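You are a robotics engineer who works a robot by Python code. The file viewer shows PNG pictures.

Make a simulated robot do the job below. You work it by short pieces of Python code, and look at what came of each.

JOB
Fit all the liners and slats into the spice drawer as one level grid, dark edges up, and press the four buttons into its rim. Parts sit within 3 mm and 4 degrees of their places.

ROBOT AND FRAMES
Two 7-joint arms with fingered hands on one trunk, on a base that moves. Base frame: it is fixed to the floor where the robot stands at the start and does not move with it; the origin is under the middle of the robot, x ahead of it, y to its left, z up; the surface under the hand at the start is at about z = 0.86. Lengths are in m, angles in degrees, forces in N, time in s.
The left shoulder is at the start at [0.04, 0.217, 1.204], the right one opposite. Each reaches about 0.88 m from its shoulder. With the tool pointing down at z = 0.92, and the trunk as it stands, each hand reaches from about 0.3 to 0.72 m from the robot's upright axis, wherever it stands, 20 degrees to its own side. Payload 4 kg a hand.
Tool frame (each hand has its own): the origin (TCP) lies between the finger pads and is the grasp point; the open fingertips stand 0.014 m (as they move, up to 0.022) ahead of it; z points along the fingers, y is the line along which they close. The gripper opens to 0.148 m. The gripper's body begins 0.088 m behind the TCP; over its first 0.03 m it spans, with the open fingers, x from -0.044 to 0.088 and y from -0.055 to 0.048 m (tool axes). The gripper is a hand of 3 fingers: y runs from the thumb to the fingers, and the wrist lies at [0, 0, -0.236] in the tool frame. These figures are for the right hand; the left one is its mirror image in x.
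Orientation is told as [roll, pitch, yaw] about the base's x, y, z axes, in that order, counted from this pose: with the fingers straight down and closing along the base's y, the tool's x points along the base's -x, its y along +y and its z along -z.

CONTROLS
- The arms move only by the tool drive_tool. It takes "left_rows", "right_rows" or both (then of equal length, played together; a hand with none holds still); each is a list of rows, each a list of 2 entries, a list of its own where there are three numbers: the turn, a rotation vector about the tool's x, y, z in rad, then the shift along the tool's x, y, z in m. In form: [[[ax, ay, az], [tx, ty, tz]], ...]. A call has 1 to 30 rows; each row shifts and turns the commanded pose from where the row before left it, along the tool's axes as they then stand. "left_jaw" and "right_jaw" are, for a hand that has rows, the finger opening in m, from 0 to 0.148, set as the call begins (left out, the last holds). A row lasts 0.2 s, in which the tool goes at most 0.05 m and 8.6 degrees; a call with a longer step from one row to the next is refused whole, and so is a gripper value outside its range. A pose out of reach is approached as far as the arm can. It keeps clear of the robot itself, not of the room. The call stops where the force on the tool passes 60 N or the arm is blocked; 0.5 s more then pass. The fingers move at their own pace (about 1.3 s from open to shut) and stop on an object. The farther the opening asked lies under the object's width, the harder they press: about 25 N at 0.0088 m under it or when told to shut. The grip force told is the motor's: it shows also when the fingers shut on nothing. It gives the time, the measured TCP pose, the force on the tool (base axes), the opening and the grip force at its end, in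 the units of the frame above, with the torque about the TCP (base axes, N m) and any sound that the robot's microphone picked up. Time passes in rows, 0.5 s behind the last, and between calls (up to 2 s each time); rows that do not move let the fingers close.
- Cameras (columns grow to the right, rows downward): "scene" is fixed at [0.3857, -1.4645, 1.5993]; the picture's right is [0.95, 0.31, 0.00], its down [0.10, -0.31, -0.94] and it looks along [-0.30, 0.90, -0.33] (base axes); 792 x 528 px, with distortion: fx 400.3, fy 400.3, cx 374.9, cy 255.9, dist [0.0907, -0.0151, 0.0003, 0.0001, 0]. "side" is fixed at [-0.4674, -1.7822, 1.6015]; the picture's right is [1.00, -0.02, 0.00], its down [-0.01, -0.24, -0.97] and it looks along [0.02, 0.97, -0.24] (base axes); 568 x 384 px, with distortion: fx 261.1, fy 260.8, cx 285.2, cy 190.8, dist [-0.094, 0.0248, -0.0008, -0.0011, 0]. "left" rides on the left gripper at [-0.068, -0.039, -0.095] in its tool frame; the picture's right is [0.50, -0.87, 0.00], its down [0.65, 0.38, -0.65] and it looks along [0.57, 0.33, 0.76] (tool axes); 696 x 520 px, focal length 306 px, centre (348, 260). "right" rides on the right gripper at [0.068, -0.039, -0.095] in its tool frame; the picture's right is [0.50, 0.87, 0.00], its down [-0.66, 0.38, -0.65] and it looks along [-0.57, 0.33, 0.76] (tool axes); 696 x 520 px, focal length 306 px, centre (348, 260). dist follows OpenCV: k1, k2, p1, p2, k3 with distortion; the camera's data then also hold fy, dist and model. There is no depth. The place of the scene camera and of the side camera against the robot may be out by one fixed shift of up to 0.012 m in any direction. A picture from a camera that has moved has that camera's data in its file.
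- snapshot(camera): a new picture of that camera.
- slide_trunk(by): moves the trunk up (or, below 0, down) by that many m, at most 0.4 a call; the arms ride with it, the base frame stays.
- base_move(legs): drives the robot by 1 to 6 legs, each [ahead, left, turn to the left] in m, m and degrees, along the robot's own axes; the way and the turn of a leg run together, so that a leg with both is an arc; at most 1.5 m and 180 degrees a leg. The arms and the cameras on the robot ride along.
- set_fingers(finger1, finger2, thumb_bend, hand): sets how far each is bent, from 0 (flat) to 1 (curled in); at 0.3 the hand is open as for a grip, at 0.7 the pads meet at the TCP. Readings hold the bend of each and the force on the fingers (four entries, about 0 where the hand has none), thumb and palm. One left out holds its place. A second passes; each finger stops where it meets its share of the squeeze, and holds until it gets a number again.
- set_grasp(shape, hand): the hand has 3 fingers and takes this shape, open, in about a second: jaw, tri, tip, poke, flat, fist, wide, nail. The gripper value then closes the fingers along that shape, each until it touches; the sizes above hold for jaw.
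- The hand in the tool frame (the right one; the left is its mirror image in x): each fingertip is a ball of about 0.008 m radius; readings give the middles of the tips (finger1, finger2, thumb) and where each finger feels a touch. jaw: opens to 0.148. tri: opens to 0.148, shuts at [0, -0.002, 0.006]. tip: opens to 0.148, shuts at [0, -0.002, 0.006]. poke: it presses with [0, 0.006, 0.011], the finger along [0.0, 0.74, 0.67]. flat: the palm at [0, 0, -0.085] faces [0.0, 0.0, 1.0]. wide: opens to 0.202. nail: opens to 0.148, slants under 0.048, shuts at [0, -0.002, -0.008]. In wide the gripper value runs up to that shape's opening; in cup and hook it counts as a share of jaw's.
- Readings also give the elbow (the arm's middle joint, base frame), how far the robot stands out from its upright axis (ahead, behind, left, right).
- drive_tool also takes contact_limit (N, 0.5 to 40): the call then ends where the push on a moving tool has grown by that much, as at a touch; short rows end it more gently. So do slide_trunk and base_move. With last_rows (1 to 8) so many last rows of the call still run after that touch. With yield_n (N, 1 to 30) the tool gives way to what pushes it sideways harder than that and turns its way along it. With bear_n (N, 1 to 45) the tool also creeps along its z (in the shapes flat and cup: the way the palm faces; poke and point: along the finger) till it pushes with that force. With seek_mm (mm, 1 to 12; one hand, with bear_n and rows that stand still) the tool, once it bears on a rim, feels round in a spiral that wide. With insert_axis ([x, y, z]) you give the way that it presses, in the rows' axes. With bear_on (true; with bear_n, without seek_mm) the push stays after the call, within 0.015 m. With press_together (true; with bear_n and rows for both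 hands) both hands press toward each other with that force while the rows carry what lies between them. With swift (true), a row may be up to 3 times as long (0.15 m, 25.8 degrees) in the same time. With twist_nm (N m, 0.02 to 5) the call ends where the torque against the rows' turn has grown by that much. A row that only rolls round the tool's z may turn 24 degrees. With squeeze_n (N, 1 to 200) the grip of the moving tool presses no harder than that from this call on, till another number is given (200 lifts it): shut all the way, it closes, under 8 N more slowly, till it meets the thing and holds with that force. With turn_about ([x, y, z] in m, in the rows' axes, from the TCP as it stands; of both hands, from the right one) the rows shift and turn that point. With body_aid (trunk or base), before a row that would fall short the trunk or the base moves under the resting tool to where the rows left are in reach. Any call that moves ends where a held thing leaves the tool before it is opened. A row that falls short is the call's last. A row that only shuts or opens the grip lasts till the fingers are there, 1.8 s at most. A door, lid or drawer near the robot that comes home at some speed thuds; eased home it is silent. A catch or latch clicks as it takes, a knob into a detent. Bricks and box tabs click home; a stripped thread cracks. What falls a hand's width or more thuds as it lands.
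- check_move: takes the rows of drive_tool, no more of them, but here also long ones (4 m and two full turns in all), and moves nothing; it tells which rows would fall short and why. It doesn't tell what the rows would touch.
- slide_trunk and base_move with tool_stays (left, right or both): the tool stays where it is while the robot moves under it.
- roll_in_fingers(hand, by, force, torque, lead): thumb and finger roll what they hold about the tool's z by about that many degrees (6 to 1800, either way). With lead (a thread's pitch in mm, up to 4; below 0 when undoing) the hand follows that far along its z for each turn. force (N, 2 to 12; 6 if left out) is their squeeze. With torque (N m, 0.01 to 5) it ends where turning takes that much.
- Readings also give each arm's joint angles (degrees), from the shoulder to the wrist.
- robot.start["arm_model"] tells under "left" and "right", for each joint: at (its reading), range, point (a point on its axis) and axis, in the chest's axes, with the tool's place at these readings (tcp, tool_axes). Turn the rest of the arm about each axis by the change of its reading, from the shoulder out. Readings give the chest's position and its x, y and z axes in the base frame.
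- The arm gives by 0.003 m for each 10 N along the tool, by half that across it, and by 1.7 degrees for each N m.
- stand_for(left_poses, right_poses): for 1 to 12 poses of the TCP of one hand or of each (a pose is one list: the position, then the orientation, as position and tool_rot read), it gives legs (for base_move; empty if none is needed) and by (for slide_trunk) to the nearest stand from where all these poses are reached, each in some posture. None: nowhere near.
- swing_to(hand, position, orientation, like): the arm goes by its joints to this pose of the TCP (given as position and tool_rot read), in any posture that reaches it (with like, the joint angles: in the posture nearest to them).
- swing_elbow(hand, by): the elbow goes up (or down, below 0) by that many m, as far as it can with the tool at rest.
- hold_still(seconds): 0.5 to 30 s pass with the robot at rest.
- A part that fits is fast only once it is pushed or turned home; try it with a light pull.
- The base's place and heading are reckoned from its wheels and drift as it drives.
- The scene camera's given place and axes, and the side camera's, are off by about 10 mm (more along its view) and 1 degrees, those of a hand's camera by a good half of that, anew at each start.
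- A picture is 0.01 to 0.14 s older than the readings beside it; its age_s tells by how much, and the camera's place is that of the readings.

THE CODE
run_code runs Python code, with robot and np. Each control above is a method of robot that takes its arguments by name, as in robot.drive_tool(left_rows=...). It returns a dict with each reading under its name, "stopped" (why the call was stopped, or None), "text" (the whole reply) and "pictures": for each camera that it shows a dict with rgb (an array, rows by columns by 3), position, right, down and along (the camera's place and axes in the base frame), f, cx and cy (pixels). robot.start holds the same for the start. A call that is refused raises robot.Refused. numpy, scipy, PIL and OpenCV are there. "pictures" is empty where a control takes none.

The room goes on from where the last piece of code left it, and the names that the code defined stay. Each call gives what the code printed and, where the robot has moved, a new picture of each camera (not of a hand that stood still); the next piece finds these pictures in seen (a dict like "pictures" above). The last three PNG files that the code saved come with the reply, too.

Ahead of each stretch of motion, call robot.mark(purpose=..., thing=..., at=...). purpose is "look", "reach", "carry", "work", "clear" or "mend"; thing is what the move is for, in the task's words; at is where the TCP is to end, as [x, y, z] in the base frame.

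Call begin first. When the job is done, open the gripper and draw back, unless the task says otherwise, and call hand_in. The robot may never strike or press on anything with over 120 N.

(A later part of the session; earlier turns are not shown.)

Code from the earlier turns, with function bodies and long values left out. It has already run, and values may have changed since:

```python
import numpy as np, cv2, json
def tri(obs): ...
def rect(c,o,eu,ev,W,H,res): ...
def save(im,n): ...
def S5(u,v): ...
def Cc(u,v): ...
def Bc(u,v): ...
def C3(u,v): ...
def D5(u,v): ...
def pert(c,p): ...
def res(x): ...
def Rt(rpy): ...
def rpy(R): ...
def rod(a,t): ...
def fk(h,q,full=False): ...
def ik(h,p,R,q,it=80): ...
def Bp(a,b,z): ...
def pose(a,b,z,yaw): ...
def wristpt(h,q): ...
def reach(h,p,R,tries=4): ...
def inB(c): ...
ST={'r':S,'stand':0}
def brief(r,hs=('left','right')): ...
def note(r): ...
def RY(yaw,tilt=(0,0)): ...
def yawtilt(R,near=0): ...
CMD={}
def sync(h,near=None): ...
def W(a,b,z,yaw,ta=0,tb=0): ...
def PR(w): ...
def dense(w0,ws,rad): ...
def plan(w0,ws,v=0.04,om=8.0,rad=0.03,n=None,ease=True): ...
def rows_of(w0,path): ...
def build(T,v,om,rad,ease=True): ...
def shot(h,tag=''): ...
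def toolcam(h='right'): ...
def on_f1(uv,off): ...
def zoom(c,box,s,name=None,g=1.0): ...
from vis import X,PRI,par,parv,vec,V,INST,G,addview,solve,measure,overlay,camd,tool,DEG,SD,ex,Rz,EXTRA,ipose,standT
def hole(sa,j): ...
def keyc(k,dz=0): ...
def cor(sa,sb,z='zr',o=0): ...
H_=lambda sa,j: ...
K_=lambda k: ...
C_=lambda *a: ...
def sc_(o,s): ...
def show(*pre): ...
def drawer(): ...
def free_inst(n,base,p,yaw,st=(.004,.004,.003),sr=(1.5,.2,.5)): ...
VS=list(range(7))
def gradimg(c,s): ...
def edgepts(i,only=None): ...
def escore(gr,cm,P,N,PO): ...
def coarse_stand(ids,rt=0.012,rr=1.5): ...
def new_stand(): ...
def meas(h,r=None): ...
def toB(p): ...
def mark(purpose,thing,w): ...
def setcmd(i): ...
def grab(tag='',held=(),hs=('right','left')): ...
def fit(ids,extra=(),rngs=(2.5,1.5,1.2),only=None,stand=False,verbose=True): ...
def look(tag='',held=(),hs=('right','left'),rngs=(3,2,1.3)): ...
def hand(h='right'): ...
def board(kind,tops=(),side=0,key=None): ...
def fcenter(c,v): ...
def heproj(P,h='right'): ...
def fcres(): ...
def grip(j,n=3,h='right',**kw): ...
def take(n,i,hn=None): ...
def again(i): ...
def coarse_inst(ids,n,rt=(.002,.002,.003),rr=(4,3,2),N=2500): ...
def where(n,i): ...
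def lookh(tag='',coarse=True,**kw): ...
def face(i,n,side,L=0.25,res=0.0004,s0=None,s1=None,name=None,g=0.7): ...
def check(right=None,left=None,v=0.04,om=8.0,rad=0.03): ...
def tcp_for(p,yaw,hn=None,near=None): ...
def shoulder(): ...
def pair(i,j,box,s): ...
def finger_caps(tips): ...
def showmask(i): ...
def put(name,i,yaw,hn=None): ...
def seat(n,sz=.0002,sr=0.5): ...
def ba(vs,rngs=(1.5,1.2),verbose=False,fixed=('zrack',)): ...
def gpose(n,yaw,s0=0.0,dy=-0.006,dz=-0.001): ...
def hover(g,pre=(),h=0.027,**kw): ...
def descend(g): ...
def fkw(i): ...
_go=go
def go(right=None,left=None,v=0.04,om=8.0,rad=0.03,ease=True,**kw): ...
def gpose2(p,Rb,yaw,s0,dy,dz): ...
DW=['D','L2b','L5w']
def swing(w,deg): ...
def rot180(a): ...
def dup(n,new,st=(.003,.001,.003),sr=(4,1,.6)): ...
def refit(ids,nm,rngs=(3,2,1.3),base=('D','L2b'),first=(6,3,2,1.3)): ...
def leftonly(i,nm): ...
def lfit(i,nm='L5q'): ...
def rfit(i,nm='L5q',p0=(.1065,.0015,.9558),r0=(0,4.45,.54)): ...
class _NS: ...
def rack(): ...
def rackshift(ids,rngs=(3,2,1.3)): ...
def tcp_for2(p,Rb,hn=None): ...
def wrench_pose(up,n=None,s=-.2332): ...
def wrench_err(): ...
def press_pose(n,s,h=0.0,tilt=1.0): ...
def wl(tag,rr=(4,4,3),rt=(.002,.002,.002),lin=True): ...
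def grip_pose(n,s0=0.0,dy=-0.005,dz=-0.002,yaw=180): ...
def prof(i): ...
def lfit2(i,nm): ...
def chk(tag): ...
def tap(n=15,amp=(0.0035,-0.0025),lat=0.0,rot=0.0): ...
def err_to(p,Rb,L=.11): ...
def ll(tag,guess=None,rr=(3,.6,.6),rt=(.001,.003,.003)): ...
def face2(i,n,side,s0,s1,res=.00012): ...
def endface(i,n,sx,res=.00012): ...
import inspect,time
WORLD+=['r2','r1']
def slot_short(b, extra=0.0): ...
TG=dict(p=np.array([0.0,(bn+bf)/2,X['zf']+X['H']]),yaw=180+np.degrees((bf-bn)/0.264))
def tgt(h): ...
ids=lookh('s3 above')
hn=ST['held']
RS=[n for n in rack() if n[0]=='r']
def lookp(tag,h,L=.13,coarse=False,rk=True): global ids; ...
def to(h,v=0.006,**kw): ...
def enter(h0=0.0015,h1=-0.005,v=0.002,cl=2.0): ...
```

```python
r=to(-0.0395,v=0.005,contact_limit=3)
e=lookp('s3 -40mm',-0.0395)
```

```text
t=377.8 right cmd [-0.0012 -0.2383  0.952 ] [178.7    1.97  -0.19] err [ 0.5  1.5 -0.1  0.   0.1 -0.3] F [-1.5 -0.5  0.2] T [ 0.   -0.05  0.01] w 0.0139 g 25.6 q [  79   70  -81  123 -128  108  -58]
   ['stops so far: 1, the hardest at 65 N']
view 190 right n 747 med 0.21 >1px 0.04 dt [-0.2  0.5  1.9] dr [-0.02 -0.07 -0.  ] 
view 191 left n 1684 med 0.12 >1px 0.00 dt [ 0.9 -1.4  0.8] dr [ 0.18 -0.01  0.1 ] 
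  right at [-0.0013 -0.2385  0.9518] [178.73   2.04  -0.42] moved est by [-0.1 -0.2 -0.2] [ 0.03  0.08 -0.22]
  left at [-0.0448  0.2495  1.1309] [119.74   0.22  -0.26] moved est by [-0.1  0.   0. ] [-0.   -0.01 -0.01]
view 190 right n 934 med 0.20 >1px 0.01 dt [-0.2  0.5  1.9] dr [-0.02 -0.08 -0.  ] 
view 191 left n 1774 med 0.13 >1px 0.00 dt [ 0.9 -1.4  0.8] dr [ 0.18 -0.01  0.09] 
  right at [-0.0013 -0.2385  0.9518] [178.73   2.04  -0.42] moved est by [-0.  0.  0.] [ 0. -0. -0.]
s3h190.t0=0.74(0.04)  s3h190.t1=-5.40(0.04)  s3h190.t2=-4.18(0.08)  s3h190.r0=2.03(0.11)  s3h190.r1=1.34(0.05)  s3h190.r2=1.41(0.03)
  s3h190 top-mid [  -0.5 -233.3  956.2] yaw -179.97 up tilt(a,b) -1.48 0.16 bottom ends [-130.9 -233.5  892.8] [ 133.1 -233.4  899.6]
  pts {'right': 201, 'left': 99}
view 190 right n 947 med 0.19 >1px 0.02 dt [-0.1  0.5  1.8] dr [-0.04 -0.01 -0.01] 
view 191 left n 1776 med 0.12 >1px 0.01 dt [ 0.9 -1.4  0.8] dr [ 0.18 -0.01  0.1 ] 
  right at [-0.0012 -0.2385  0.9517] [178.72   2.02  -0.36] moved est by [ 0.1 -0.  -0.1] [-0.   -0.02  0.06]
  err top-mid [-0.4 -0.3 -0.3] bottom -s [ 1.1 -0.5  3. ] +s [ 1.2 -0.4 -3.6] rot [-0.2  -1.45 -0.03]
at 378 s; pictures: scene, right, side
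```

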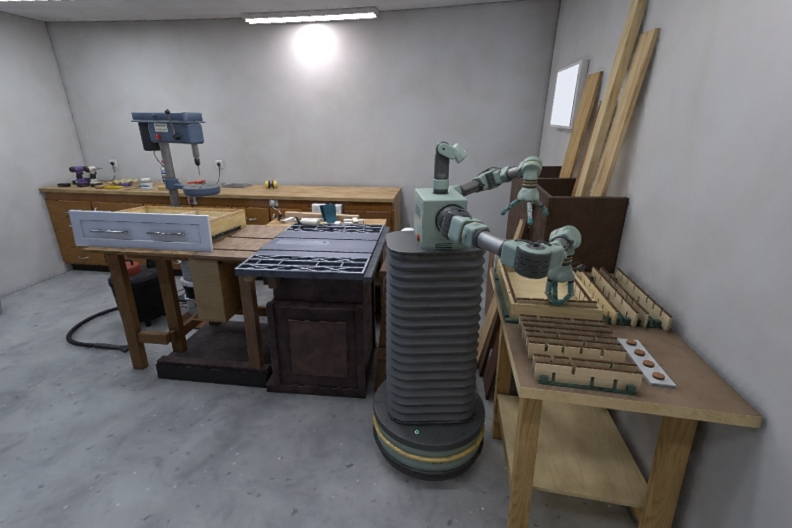

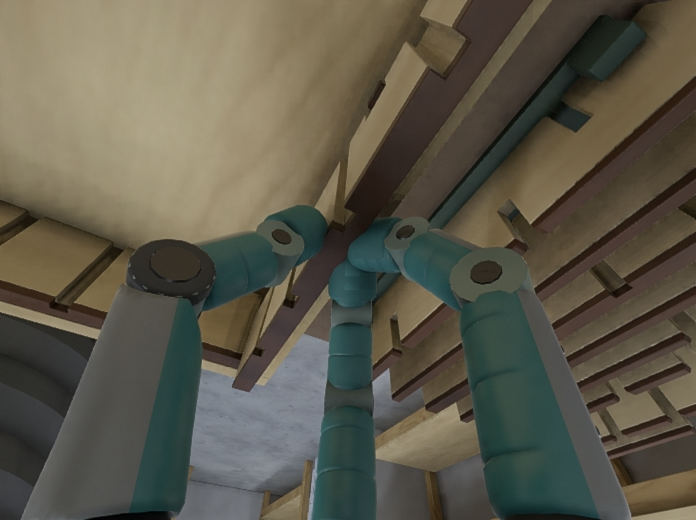

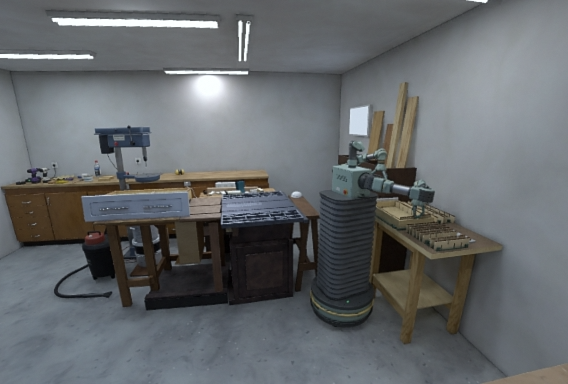

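```python
TG['p'][0]=-0.0006
r=to(-0.0395,v=0.003,contact_limit=4)
e=lookp('s3 level',-0.0395)
```

```text
t=379.1 right cmd [-0.0015 -0.2382  0.952 ] [178.73   2.22   1.09] err [ 0.9  1.8 -0.3  0.1 -0.  -0. ] F [ 0.5 -2.1 -0.4] T [-0.07 -0.01 -0.03] w 0.0139 g 24.9 q [  79   69  -81  122 -127  108  -59]
   ['stops so far: 1, the hardest at 65 N']
view 192 right n 727 med 0.16 >1px 0.02 dt [ 0.4 -0.7  0. ] dr [-0.09 -0.02  0.06] 
view 193 left n 1685 med 0.13 >1px 0.01 dt [ 1.  -1.3  0.7] dr [0.17 0.   0.1 ] 
  right at [-0.0015 -0.2382  0.9515] [178.76   2.27   1.12] moved est by [ 0.   0.1 -0.5] [0.03 0.05 0.02]
  left at [-0.0446  0.2494  1.1309] [119.75   0.22  -0.25] moved est by [ 0.2 -0.1 -0. ] [0.   0.   0.01]
view 192 right n 913 med 0.18 >1px 0.00 dt [ 0.5 -0.7  0. ] dr [-0.09 -0.03  0.06] 
view 193 left n 1778 med 0.13 >1px 0.00 dt [ 1.  -1.3  0.7] dr [ 0.17 -0.    0.09] 
  right at [-0.0015 -0.2382  0.9515] [178.76   2.27   1.11] moved est by [0. 0. 0.] [ 0.  0. -0.]
s3h192.t0=0.82(0.03)  s3h192.t1=-5.45(0.04)  s3h192.t2=-4.25(0.08)  s3h192.r0=2.49(0.11)  s3h192.r1=2.13(0.04)  s3h192.r2=1.33(0.03)
  s3h192 top-mid [  -0.4 -232.9  956. ] yaw 180.00 up tilt(a,b) -0.74 0.39 bottom ends [-131.7 -233.3  894.3] [ 132.3 -233.3  897.7]
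  pts {'right': 200, 'left': 97}
view 192 right n 927 med 0.16 >1px 0.02 dt [ 0.4 -0.7 -0. ] dr [-0.09 -0.    0.05] 
view 193 left n 1782 med 0.12 >1px 0.01 dt [ 1.  -1.3  0.7] dr [ 0.18 -0.    0.09] 
  right at [-0.0015 -0.2382  0.9515] [178.75   2.27   1.14] moved est by [-0.  -0.  -0.1] [-0.01 -0.01  0.02]
  err top-mid [ 0.1  0.1 -0.5] bottom -s [ 0.9 -0.5  1.2] +s [ 0.9 -0.2 -2.1] rot [-0.41 -0.73 -0.07]
at 379 s; pictures: scene, side
```

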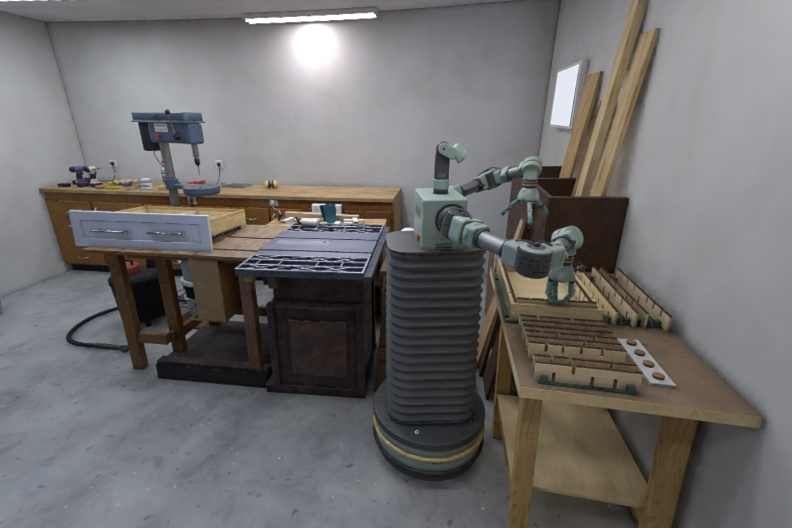

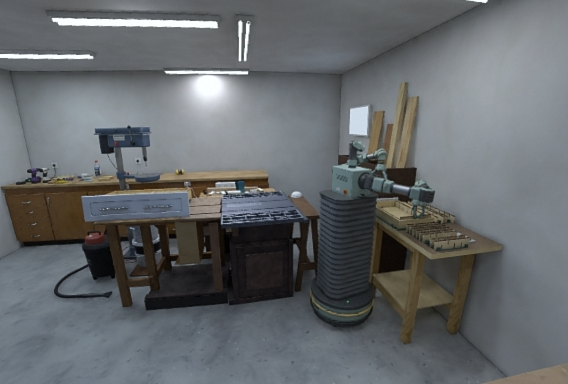

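```python
mark('clear','short liner',CMD['right'][:3])
put('s3b',ids[0],180)
r=grip(0.026)
print(r.get('sound'),[l for l in r['text'].split('\n') if 'sound' in l or 'heard' in l])
def after(n,tag='',drop=True):
    global ids
    ids=grab(tag); W0=[k for k in WORLD if k!=n]
    fit(ids,only=W0,rngs=(3,2,1.3)); 
    for i in ids: setcmd(i)
    VS.extend(ids)
    # score candidate heights / pitches
    best=[]
    x0=(X[n+'.t2'],X[n+'.r1'])
    E=[]
    for i in ids: E.append((i,gradimg(V[i],1.5)))
    for z in np.arange(X['zf']+X['H'],x0[0]+0.003,0.001):
        for pr in np.arange(-4,4.01,0.5)*DEG:
            if z-abs(pr)*(.13 if INST[n]['base'][0]=='s' else .23)<X['zf']+X['H']-0.0012: continue
            X[n+'.t2']=z; X[n+'.r1']=pr; s=0;c=0
            for i,gr in E:
                P,Nn,PO,cm=edgepts(i,[n])
                if len(P): s+=escore(gr,cm,P[None],Nn,PO)[0]; c+=len(P)
            best.append((s/max(c,1),z,pr))
    best.sort(reverse=True); print([(round(b[0],2),round(b[1],4),round(b[2]/DEG,1)) for b in best[:4]])
    X[n+'.t2'],X[n+'.r1']=best[0][1:]; PRI[n+'.t2']=(best[0][1],.003); PRI[n+'.r1']=(best[0][2],2*DEG)
    fit(ids,extra=[n],rngs=(2.5,1.5,1.2)); where(n,ids[0]); return ids
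t0=time.time(); ids=after('s3b'); print(time.time()-t0)
save(overlay(ids[0]),'a.png'); save(overlay(ids[1],(260,290,500,450),6),'b.png')
```

```text
t=380.5 None F [-0.2 -0.1 -0.6] T [-0.02 -0.01  0.  ]
  tips [[17.0, 11.0, 5.3], [-17.9, 10.6, 6.5], [0.4, -20.8, 6.3]] ff [0.0, 0.0, 0.0, 0.1, 0.1, 0.1] w 0.026 g 0.0 []
None []
view 194 right n 645 med 0.14 >1px 0.02 dt [ 0.4 -0.7 -0. ] dr [-0.09 -0.01  0.06] 
view 195 left n 1663 med 0.11 >1px 0.01 dt [ 1.  -1.4  0.7] dr [0.17 0.   0.09] 
  right at [-0.0014 -0.2379  0.951 ] [178.8    2.36   1.17] moved est by [ 0.1  0.3 -0.5] [0.05 0.09 0.03]
  left at [-0.0447  0.2497  1.1308] [119.75   0.21  -0.24] moved est by [-0.   0.2 -0.1] [ 0.   -0.01  0.  ]
[(np.float64(0.78), np.float64(0.9385), np.float64(0.0)), (np.float64(0.78), np.float64(0.9385), np.float64(0.5)), (np.float64(0.76), np.float64(0.9395), np.float64(0.0)), (np.float64(0.76), np.float64(0.9385), np.float64(1.0))]
view 194 right n 886 med 0.16 >1px 0.01 dt [ 0.4 -0.7  0. ] dr [-0.1  -0.03  0.08] 
view 195 left n 1808 med 0.12 >1px 0.00 dt [ 1.  -1.3  0.8] dr [0.17 0.01 0.09] 
  s3b top-mid [  -0.5 -234.   935.5] yaw 179.98 up tilt(a,b) 0.18 -0.05 bottom ends [-132.7 -233.9  875.9] [ 131.3 -233.9  875.1]
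42.68228888511658
at 381 s; pictures: scene, right, side, a.png, b.png
```

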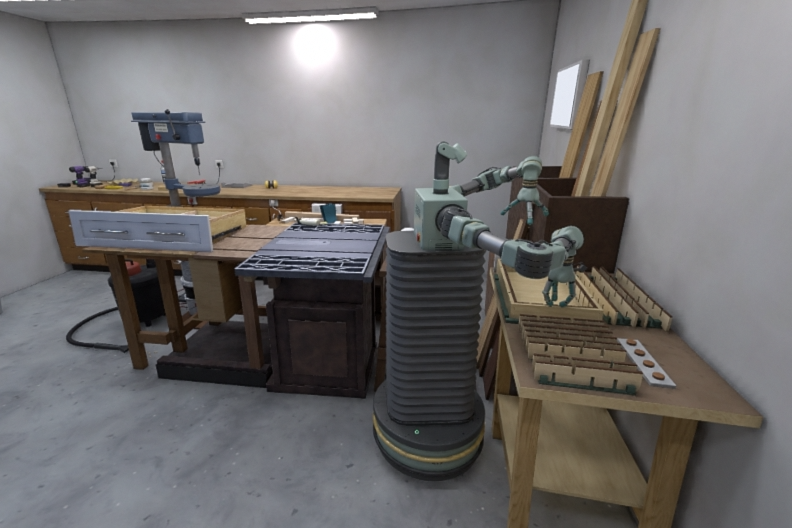

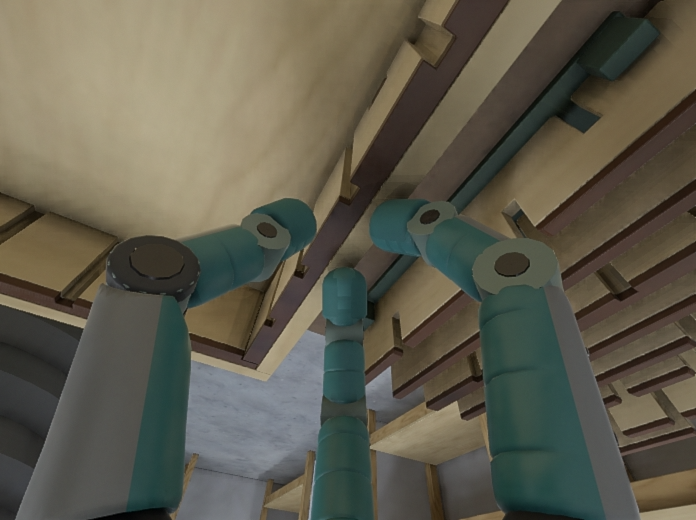

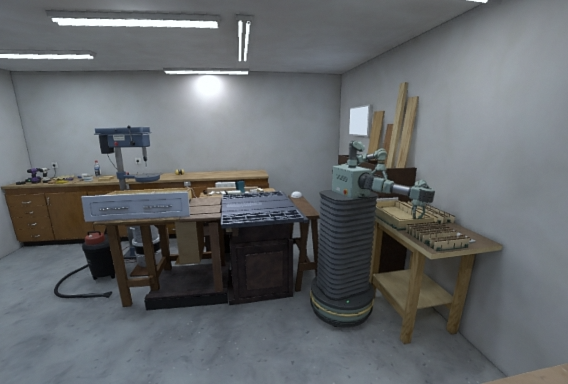

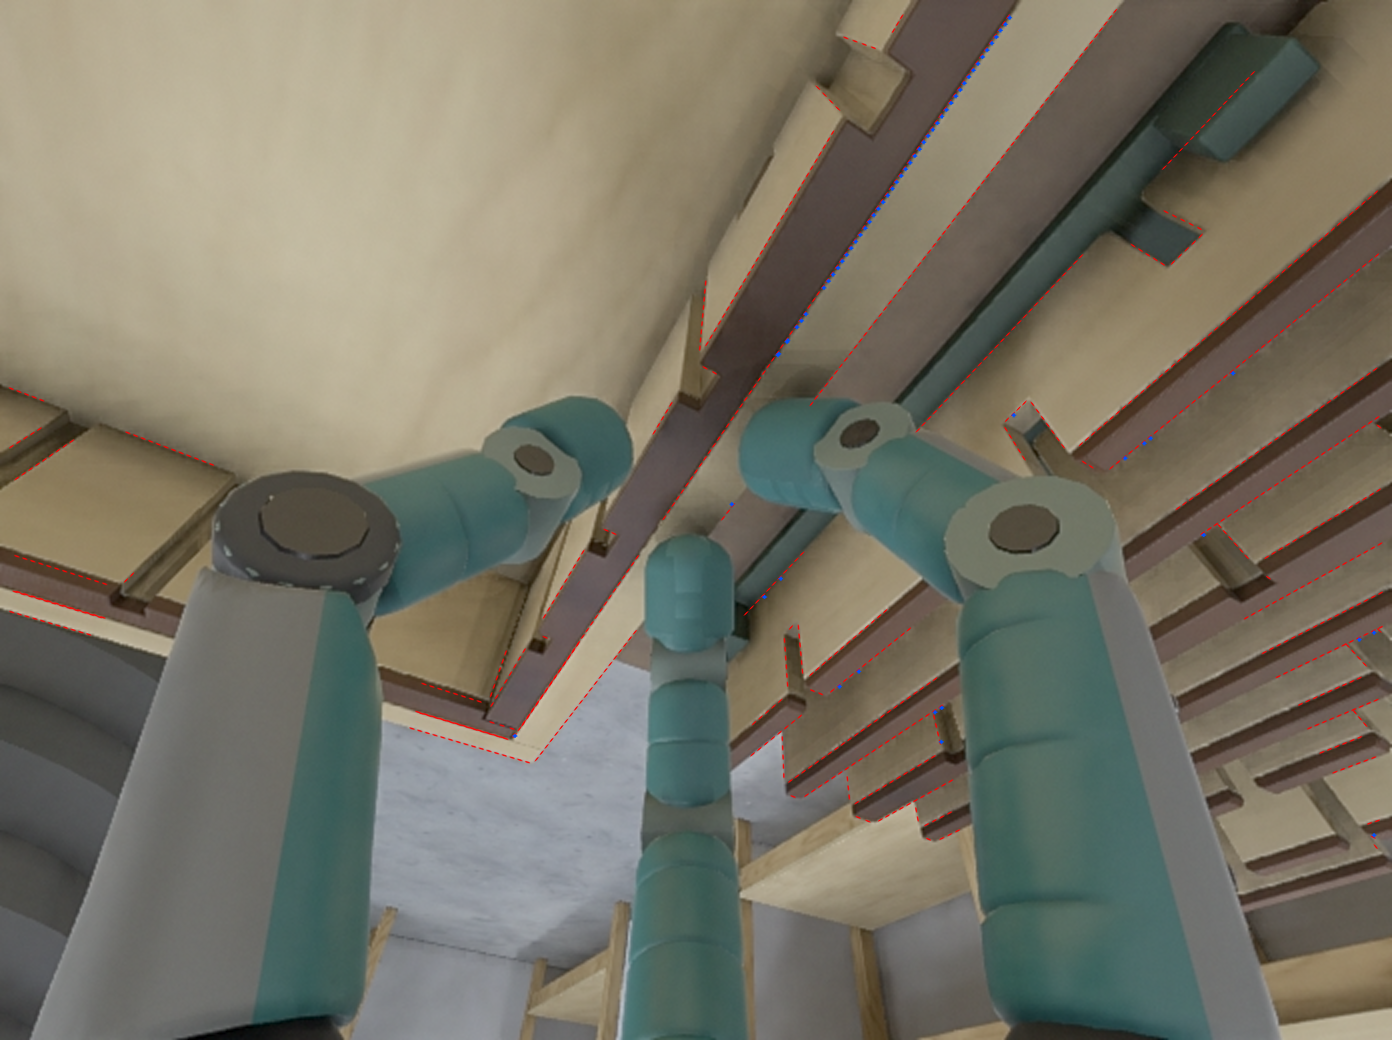

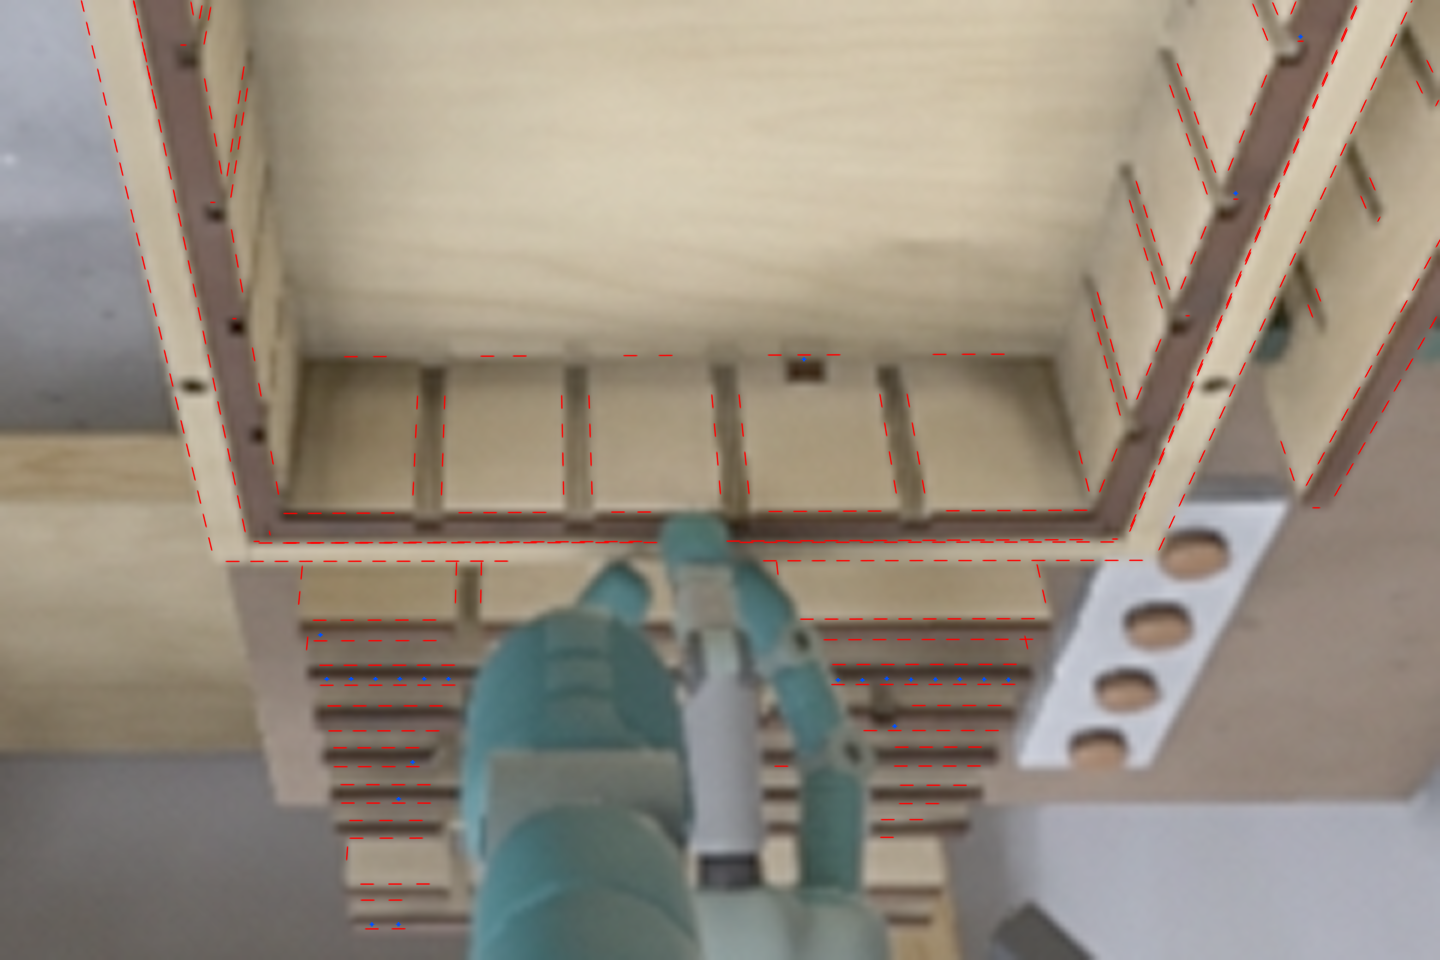

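```python
def done(n):
    DW.append(n); seat(n); fit(ids,extra=[n],rngs=(1.5,1.2)); where(n,ids[0])
done('s3b')
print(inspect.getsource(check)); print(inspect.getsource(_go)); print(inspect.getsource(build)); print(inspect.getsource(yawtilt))
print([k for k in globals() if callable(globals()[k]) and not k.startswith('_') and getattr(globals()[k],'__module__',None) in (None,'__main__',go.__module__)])
print(toB([0,0,.9]),toB([.1,0,.9]))
```

```text
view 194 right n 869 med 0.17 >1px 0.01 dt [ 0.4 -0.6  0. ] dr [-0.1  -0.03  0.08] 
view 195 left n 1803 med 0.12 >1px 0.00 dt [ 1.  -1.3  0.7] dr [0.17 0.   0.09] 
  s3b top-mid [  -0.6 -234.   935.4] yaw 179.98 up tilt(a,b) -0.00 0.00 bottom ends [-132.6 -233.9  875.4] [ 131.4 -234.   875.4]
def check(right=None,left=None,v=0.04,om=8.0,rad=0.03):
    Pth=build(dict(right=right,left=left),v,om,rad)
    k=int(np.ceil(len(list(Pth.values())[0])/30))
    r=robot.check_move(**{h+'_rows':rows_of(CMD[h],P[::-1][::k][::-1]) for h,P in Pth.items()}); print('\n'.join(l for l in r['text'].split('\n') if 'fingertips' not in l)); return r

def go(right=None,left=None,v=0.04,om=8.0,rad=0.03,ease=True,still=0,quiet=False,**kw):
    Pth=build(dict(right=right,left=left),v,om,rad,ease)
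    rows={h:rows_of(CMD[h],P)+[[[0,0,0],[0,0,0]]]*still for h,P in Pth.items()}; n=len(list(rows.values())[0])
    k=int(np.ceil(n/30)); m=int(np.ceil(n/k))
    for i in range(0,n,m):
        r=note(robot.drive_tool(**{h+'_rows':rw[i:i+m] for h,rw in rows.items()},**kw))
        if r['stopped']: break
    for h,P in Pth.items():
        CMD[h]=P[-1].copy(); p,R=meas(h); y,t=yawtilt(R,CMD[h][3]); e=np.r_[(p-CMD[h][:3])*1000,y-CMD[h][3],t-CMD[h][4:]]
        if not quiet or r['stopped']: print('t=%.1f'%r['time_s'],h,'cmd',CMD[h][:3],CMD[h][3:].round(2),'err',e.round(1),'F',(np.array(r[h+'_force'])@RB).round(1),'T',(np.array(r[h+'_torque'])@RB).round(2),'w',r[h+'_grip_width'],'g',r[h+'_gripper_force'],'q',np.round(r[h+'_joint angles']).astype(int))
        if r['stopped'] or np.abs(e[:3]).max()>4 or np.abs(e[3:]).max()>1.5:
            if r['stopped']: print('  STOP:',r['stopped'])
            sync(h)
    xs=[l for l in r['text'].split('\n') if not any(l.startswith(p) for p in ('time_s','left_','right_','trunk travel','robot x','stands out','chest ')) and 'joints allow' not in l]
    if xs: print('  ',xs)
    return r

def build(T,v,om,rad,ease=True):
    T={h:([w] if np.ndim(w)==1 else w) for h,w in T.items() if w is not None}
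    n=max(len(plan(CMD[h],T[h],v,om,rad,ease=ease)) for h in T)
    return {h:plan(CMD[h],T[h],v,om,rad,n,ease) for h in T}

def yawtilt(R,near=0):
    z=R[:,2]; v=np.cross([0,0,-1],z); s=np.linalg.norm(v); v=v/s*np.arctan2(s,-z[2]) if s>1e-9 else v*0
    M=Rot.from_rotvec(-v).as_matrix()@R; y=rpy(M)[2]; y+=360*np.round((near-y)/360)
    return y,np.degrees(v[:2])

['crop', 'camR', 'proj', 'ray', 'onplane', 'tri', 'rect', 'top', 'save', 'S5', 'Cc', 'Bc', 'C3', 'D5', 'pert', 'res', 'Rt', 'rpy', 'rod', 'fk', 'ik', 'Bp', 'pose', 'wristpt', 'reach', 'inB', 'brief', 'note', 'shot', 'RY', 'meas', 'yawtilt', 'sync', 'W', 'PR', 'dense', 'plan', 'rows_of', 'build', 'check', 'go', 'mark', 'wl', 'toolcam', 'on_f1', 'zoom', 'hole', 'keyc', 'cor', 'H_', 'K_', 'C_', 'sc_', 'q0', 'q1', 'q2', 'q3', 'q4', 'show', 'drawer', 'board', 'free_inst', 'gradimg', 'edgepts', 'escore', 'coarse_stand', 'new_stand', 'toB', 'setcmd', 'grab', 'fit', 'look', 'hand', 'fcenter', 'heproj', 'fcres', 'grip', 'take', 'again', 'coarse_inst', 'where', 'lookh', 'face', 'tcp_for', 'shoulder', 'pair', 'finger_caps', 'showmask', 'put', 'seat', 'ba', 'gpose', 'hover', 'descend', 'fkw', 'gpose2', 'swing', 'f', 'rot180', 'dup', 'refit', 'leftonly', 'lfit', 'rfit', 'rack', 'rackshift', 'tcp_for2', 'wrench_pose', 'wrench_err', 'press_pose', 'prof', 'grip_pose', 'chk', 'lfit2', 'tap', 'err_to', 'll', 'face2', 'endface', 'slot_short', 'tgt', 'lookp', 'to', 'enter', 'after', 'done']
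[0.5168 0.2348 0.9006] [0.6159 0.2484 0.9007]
at 381 s; pictures: none, as the robot has not moved
```

```python
g=gpose('r7',0,dy=-0.0055); print(g)
c=CMD['right']; hv=g.copy(); hv[2]+=0.025
PR_=[W(c[0],c[1],0.975,178),W(0,-0.30,0.985,110),W(0,g[1],0.975,10),hv]
PL_=[W(-0.17,0.36,1.13,146)]
r=check(right=PR_+[g,W(0,g[1],1.03,0),W(0,-0.1,1.04,100),W(0,0.15,1.035,180),W(0,0.2276,1.03,180),W(0,0.2276,0.97,180)],left=PL_,v=0.04,om=8)
```

```text
[ 0.0003 -0.3847  0.9286  0.      0.      0.    ]
every row is in reach
at 381 s; pictures: scene, side
```

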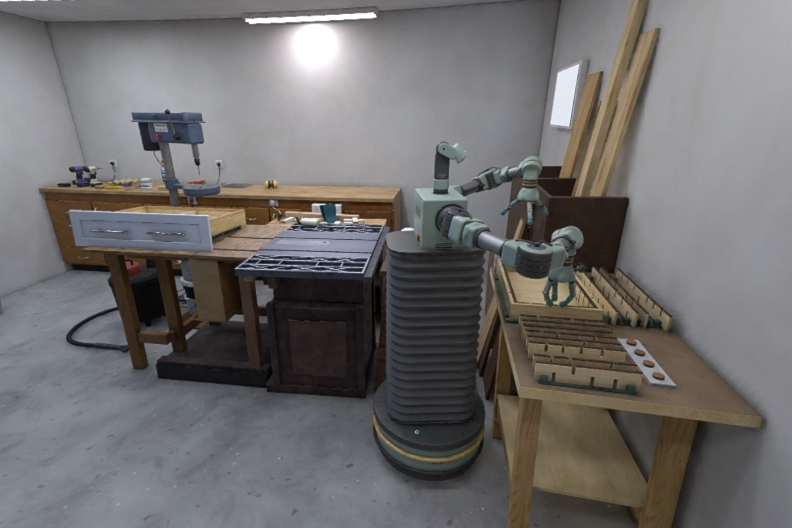

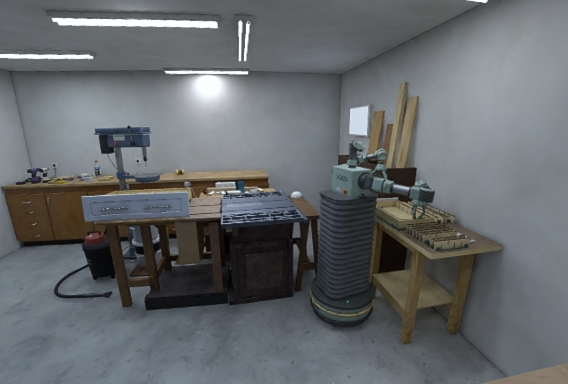

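```python
mark('reach','second short liner',g[:3])
hv=g.copy(); hv[2]+=0.022
PR_=[W(c[0],c[1],0.975,176),W(0,-0.30,0.982,105),W(0,g[1],0.972,8),hv]
r=go(right=PR_,left=PL_,v=0.03,om=8,rad=0.015,still=1)
ids=look('r7 hover')
def refrack(ids):
    RS=[n for n in rack() if n in V[ids[0]]['obs'] and len(V[ids[0]]['obs'][n][0])>30]
    for n in RS:
        for k,s in (('t0',.0007),('t1',.0007),('t2',.0004),('r0',1*DEG),('r1',.15*DEG),('r2',.2*DEG)): PRI[n+'.'+k]=(X[n+'.'+k],s)
    fit(ids,extra=RS,rngs=(1.5,1.2)); setcmd(ids[0])
refrack(ids); where('r7',ids[0])
save(overlay(ids[0]),'a.png'); save(overlay(ids[1]),'b.png')
```

```text
t=386.7 right cmd [ 0.0003 -0.3847  0.9506] [0. 0. 0.] err [-1.3 -0.1 -0.1 -0.2 -0.   0.2] F [-0.3 -0.1 -0.1] T [ 0.01  0.02 -0.02] w 0.0257 g 0.0 q [  62   85  -63  113 -128  109   94]
t=386.7 left cmd [-0.17  0.36  1.13] [146.   0.   0.] err [-1.7  0.8  1.5  0.   0.1 -0.1] F [-0.6  0.7  0.3] T [-0.01  0.    0.05] w 0.2013 g 0.0 q [ 102   60  -70  125 -123  143   58]
   ['stops so far: 1, the hardest at 65 N']
view 196 right n 1061 med 0.29 >1px 0.07 dt [ 0.5 -0.3  0.1] dr [ 0.31 -0.07  0.14] 
view 197 left n 1221 med 0.13 >1px 0.01 dt [ 1.3 -1.1  0.4] dr [-0.01  0.11  0.07] 
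  right at [-0.0002 -0.3839  0.9496] [-0.17  0.3   0.15] moved est by [-0.4  0.8 -0.9] [-0.17  0.3   0.15]
  left at [-0.1708  0.3605  1.1308] [145.98   0.24  -0.03] moved est by [-0.8  0.5  0.8] [-0.02  0.24 -0.03]
view 196 right n 1119 med 0.16 >1px 0.02 dt [ 0.7 -0.1  0.5] dr [ 0.13 -0.16  0.1 ] 
view 197 left n 1215 med 0.13 >1px 0.00 dt [ 1.2 -1.1  0.3] dr [-0.01  0.08  0.07] 
  right at [ 0.     -0.3838  0.9501] [-0.21  0.12  0.05] moved est by [0.2 0.2 0.4] [-0.03 -0.17 -0.1 ]
  r7 top-mid [   0.3 -390.2  929.6] yaw 0.25 up tilt(a,b) -0.14 3.14 bottom ends [-131.6 -394.   869.4] [ 132.4 -392.9  870. ]
at 387 s; pictures: scene, right, left, side, a.png, b.png
```

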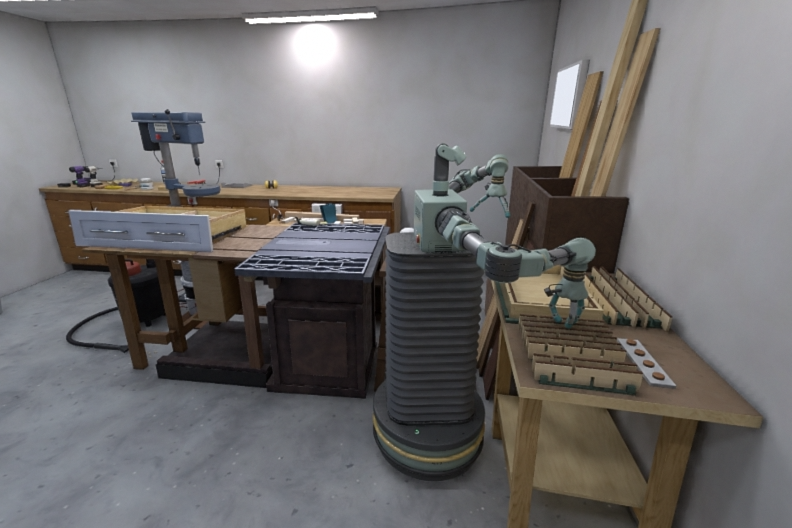

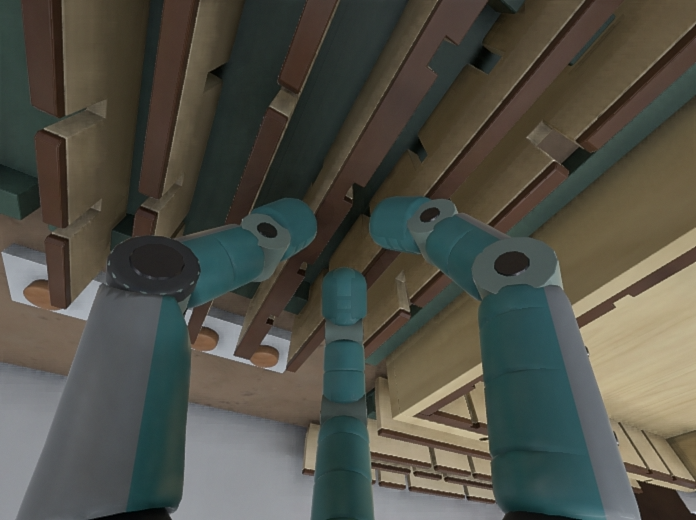

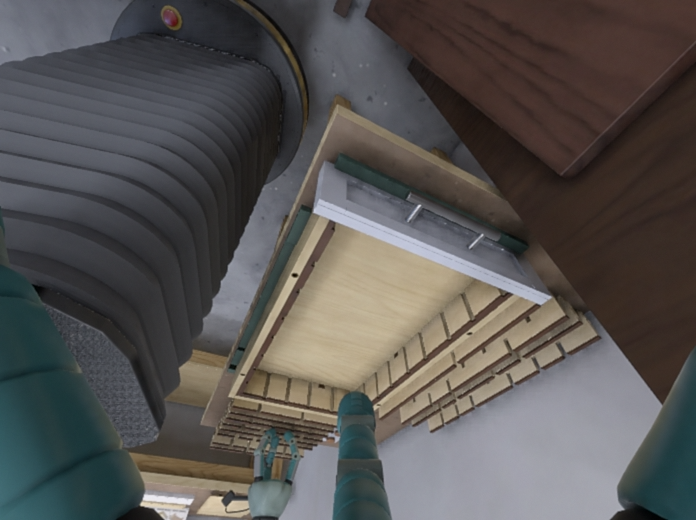

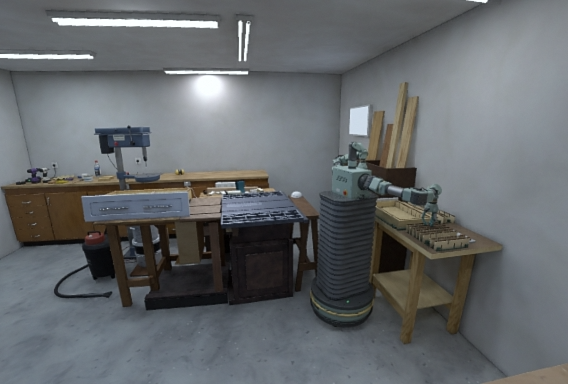

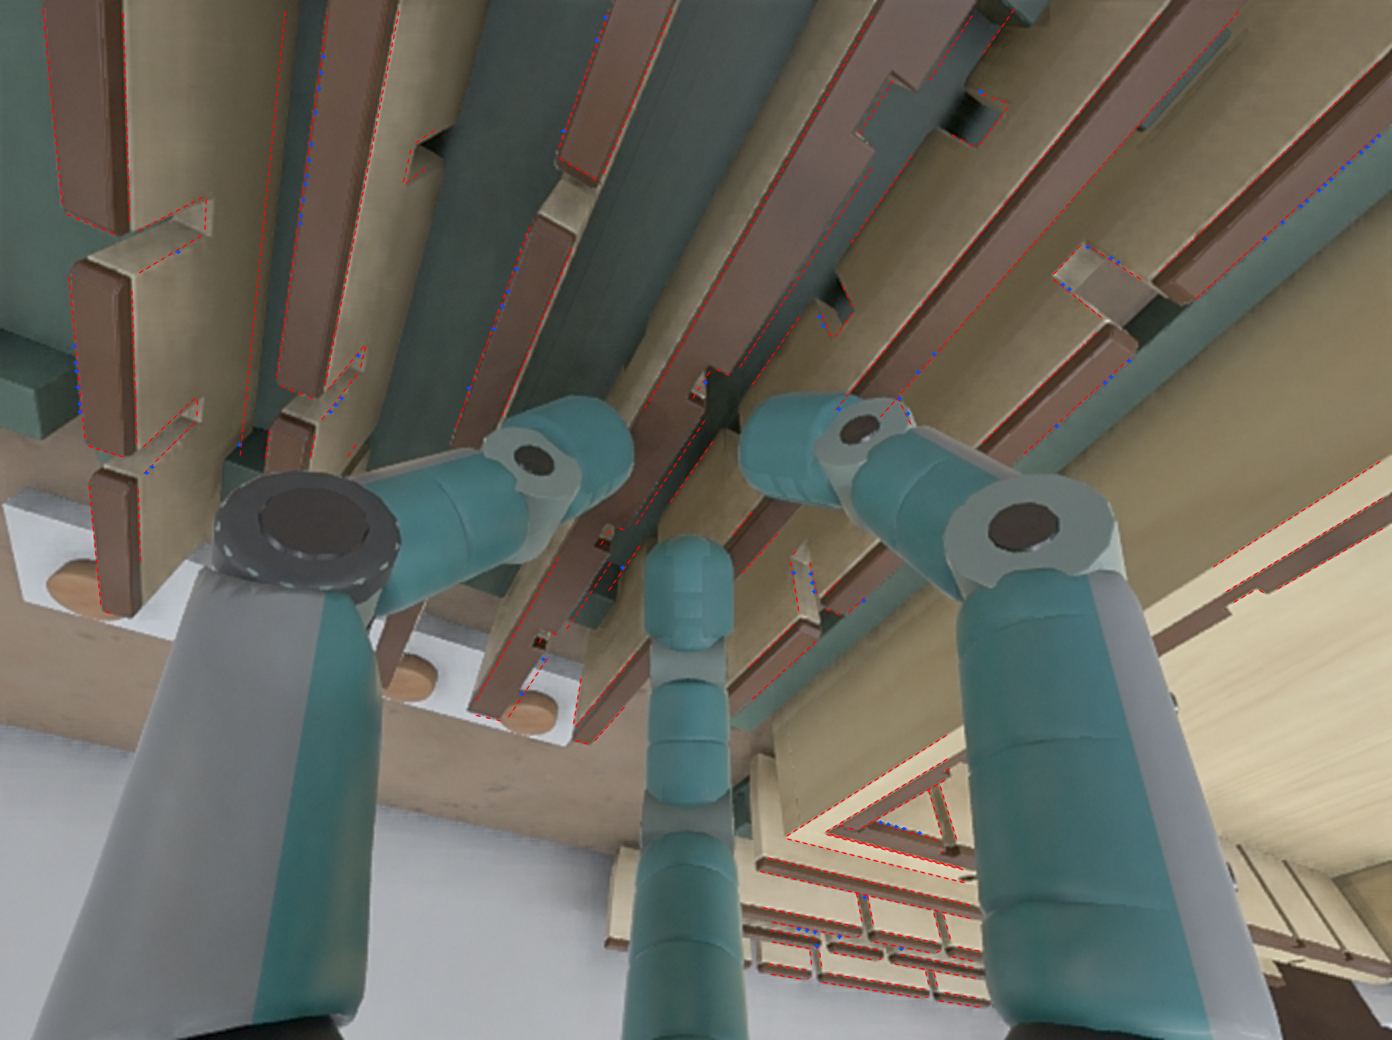

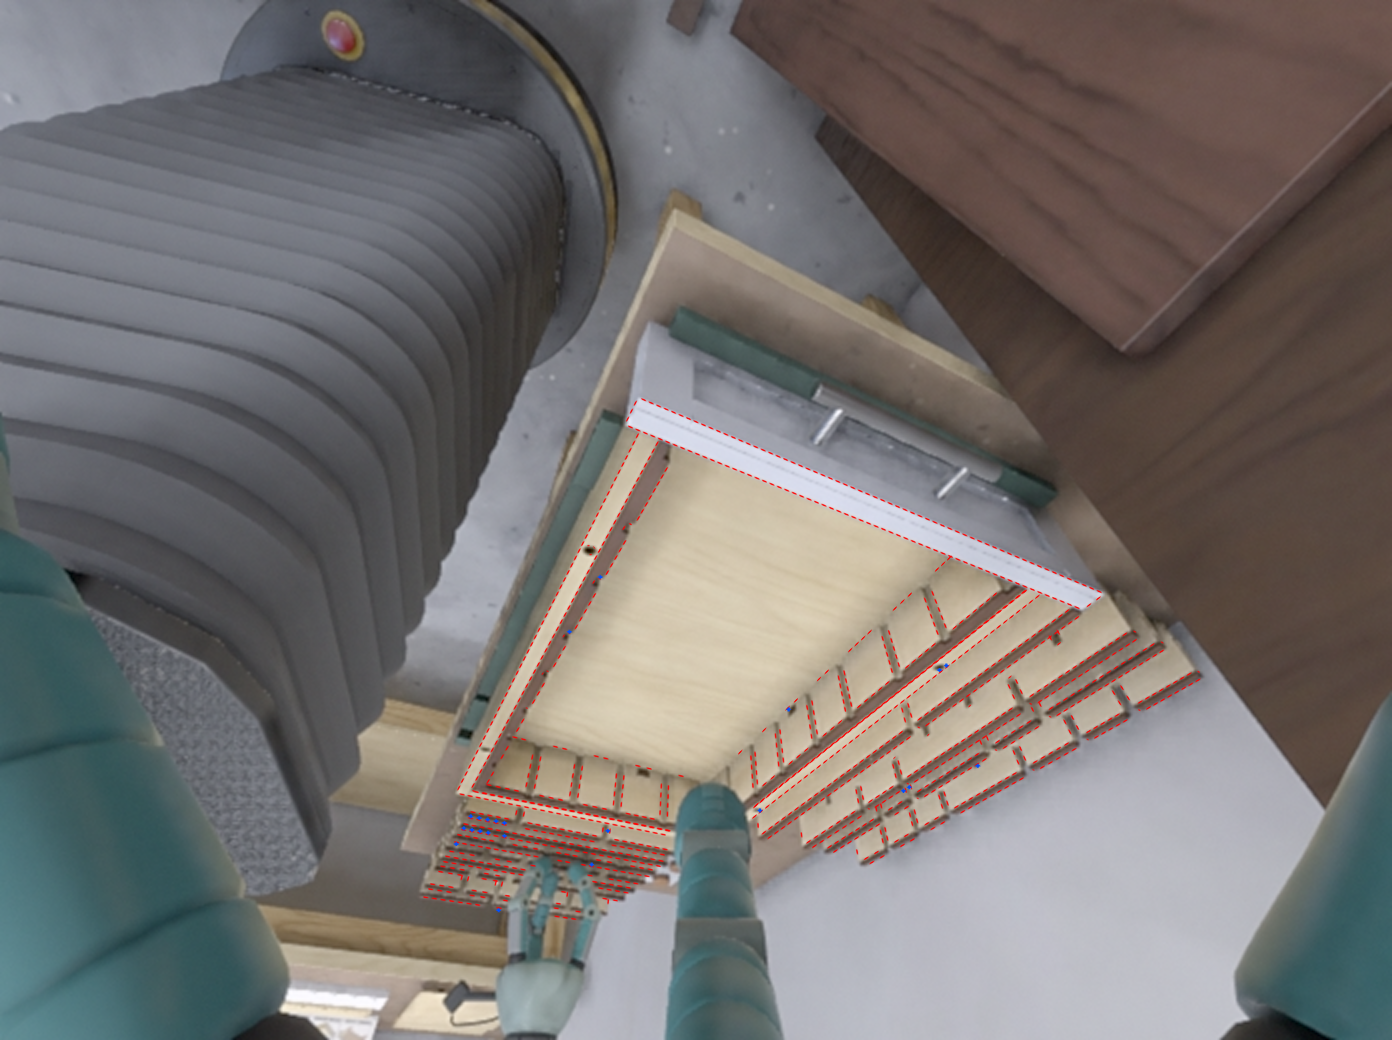

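```python
NOMR={n:np.array([0.0002,-0.3191-0.036*(9-int(n[1])),0.929]) for n in rack() if n[0]=='r'}
NOMR.update({n:vec(n+'.t',3).copy() for n in rack() if n[0]=='L'})
def refrack(ids,extra=(),rngs=(1.5,1.2)):
    RS=[n for n in rack() if n in V[ids[0]]['obs'] and len(V[ids[0]]['obs'][n][0])>30]
    for n in RS:
        for k,m,s in (('t0',NOMR[n][0],.0005),('t1',NOMR[n][1],.0005),('t2',NOMR[n][2],.00015),('r0',0,.25*DEG),('r1',0,.05*DEG),('r2',0,.15*DEG)): PRI[n+'.'+k]=(m,s)
    if RS or extra: fit(ids,extra=RS+list(extra),rngs=rngs); setcmd(ids[0])
for n in rack():
    if n[0]=='r':
        for k in range(3): X[n+'.t%d'%k]=NOMR[n][k]; X[n+'.r%d'%k]=0
refrack(ids,rngs=(2.5,1.5,1.2))
for n in rack(): print(n,INST[n]['yaw'],(vec(n+'.t',3)*1e3).round(1),(vec(n+'.r',3)/DEG).round(2))
def lookp(tag,h,L=.13,coarse=False,rk=True):
    global ids
    ids=lookh(tag,coarse=coarse)
    if rk: refrack(ids,extra=[ST['held']],rngs=(1.3,))
    return err_to(tgt(h),Rz(TG['yaw']*DEG),L=L)
save(overlay(ids[0],(150,0,550,300),3.5),'a.png')
```

```text
view 196 right n 1356 med 0.17 >1px 0.02 dt [0.7 0.1 0.3] dr [ 0.17 -0.16  0.08] 
view 197 left n 1232 med 0.13 >1px 0.01 dt [ 1.1 -1.1  0.3] dr [-0.01  0.07  0.07] 
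  right at [ 0.     -0.3836  0.9498] [-0.23  0.16  0.05] moved est by [ 0.   0.2 -0.2] [-0.02  0.03  0.  ]
L1 90 [201.    0.4 929. ] [-0.1  -0.01 -0.05]
L3 270 [262.9   0.3 929. ] [ 0.13  0.02 -0.06]
L4 90 [293.9   0.4 929.1] [-0.07  0.   -0.06]
L6 90 [356.2 -12.9 929.1] [-0.03  0.01 -0.06]
r9 0 [   0.1 -319.2  929.1] [ 0.09 -0.02  0.01]
r7 0 [   0.2 -391.1  929. ] [0. 0. 0.]
r6 180 [   0.6 -426.9  929. ] [-0.04 -0.   -0.27]
r5 0 [  -0.2 -463.3  929. ] [ 0.02 -0.01 -0.12]
r4 180 [  -0.2 -499.   929. ] [ 0.38  0.01 -0.16]
r8 180 [   0.4 -354.7  929.1] [-0.21  0.02 -0.06]
r2 180 [   0.2 -571.1  929. ] [0. 0. 0.]
r1 180 [   0.2 -607.1  929. ] [0. 0. 0.]
at 387 s; pictures: a.png
```

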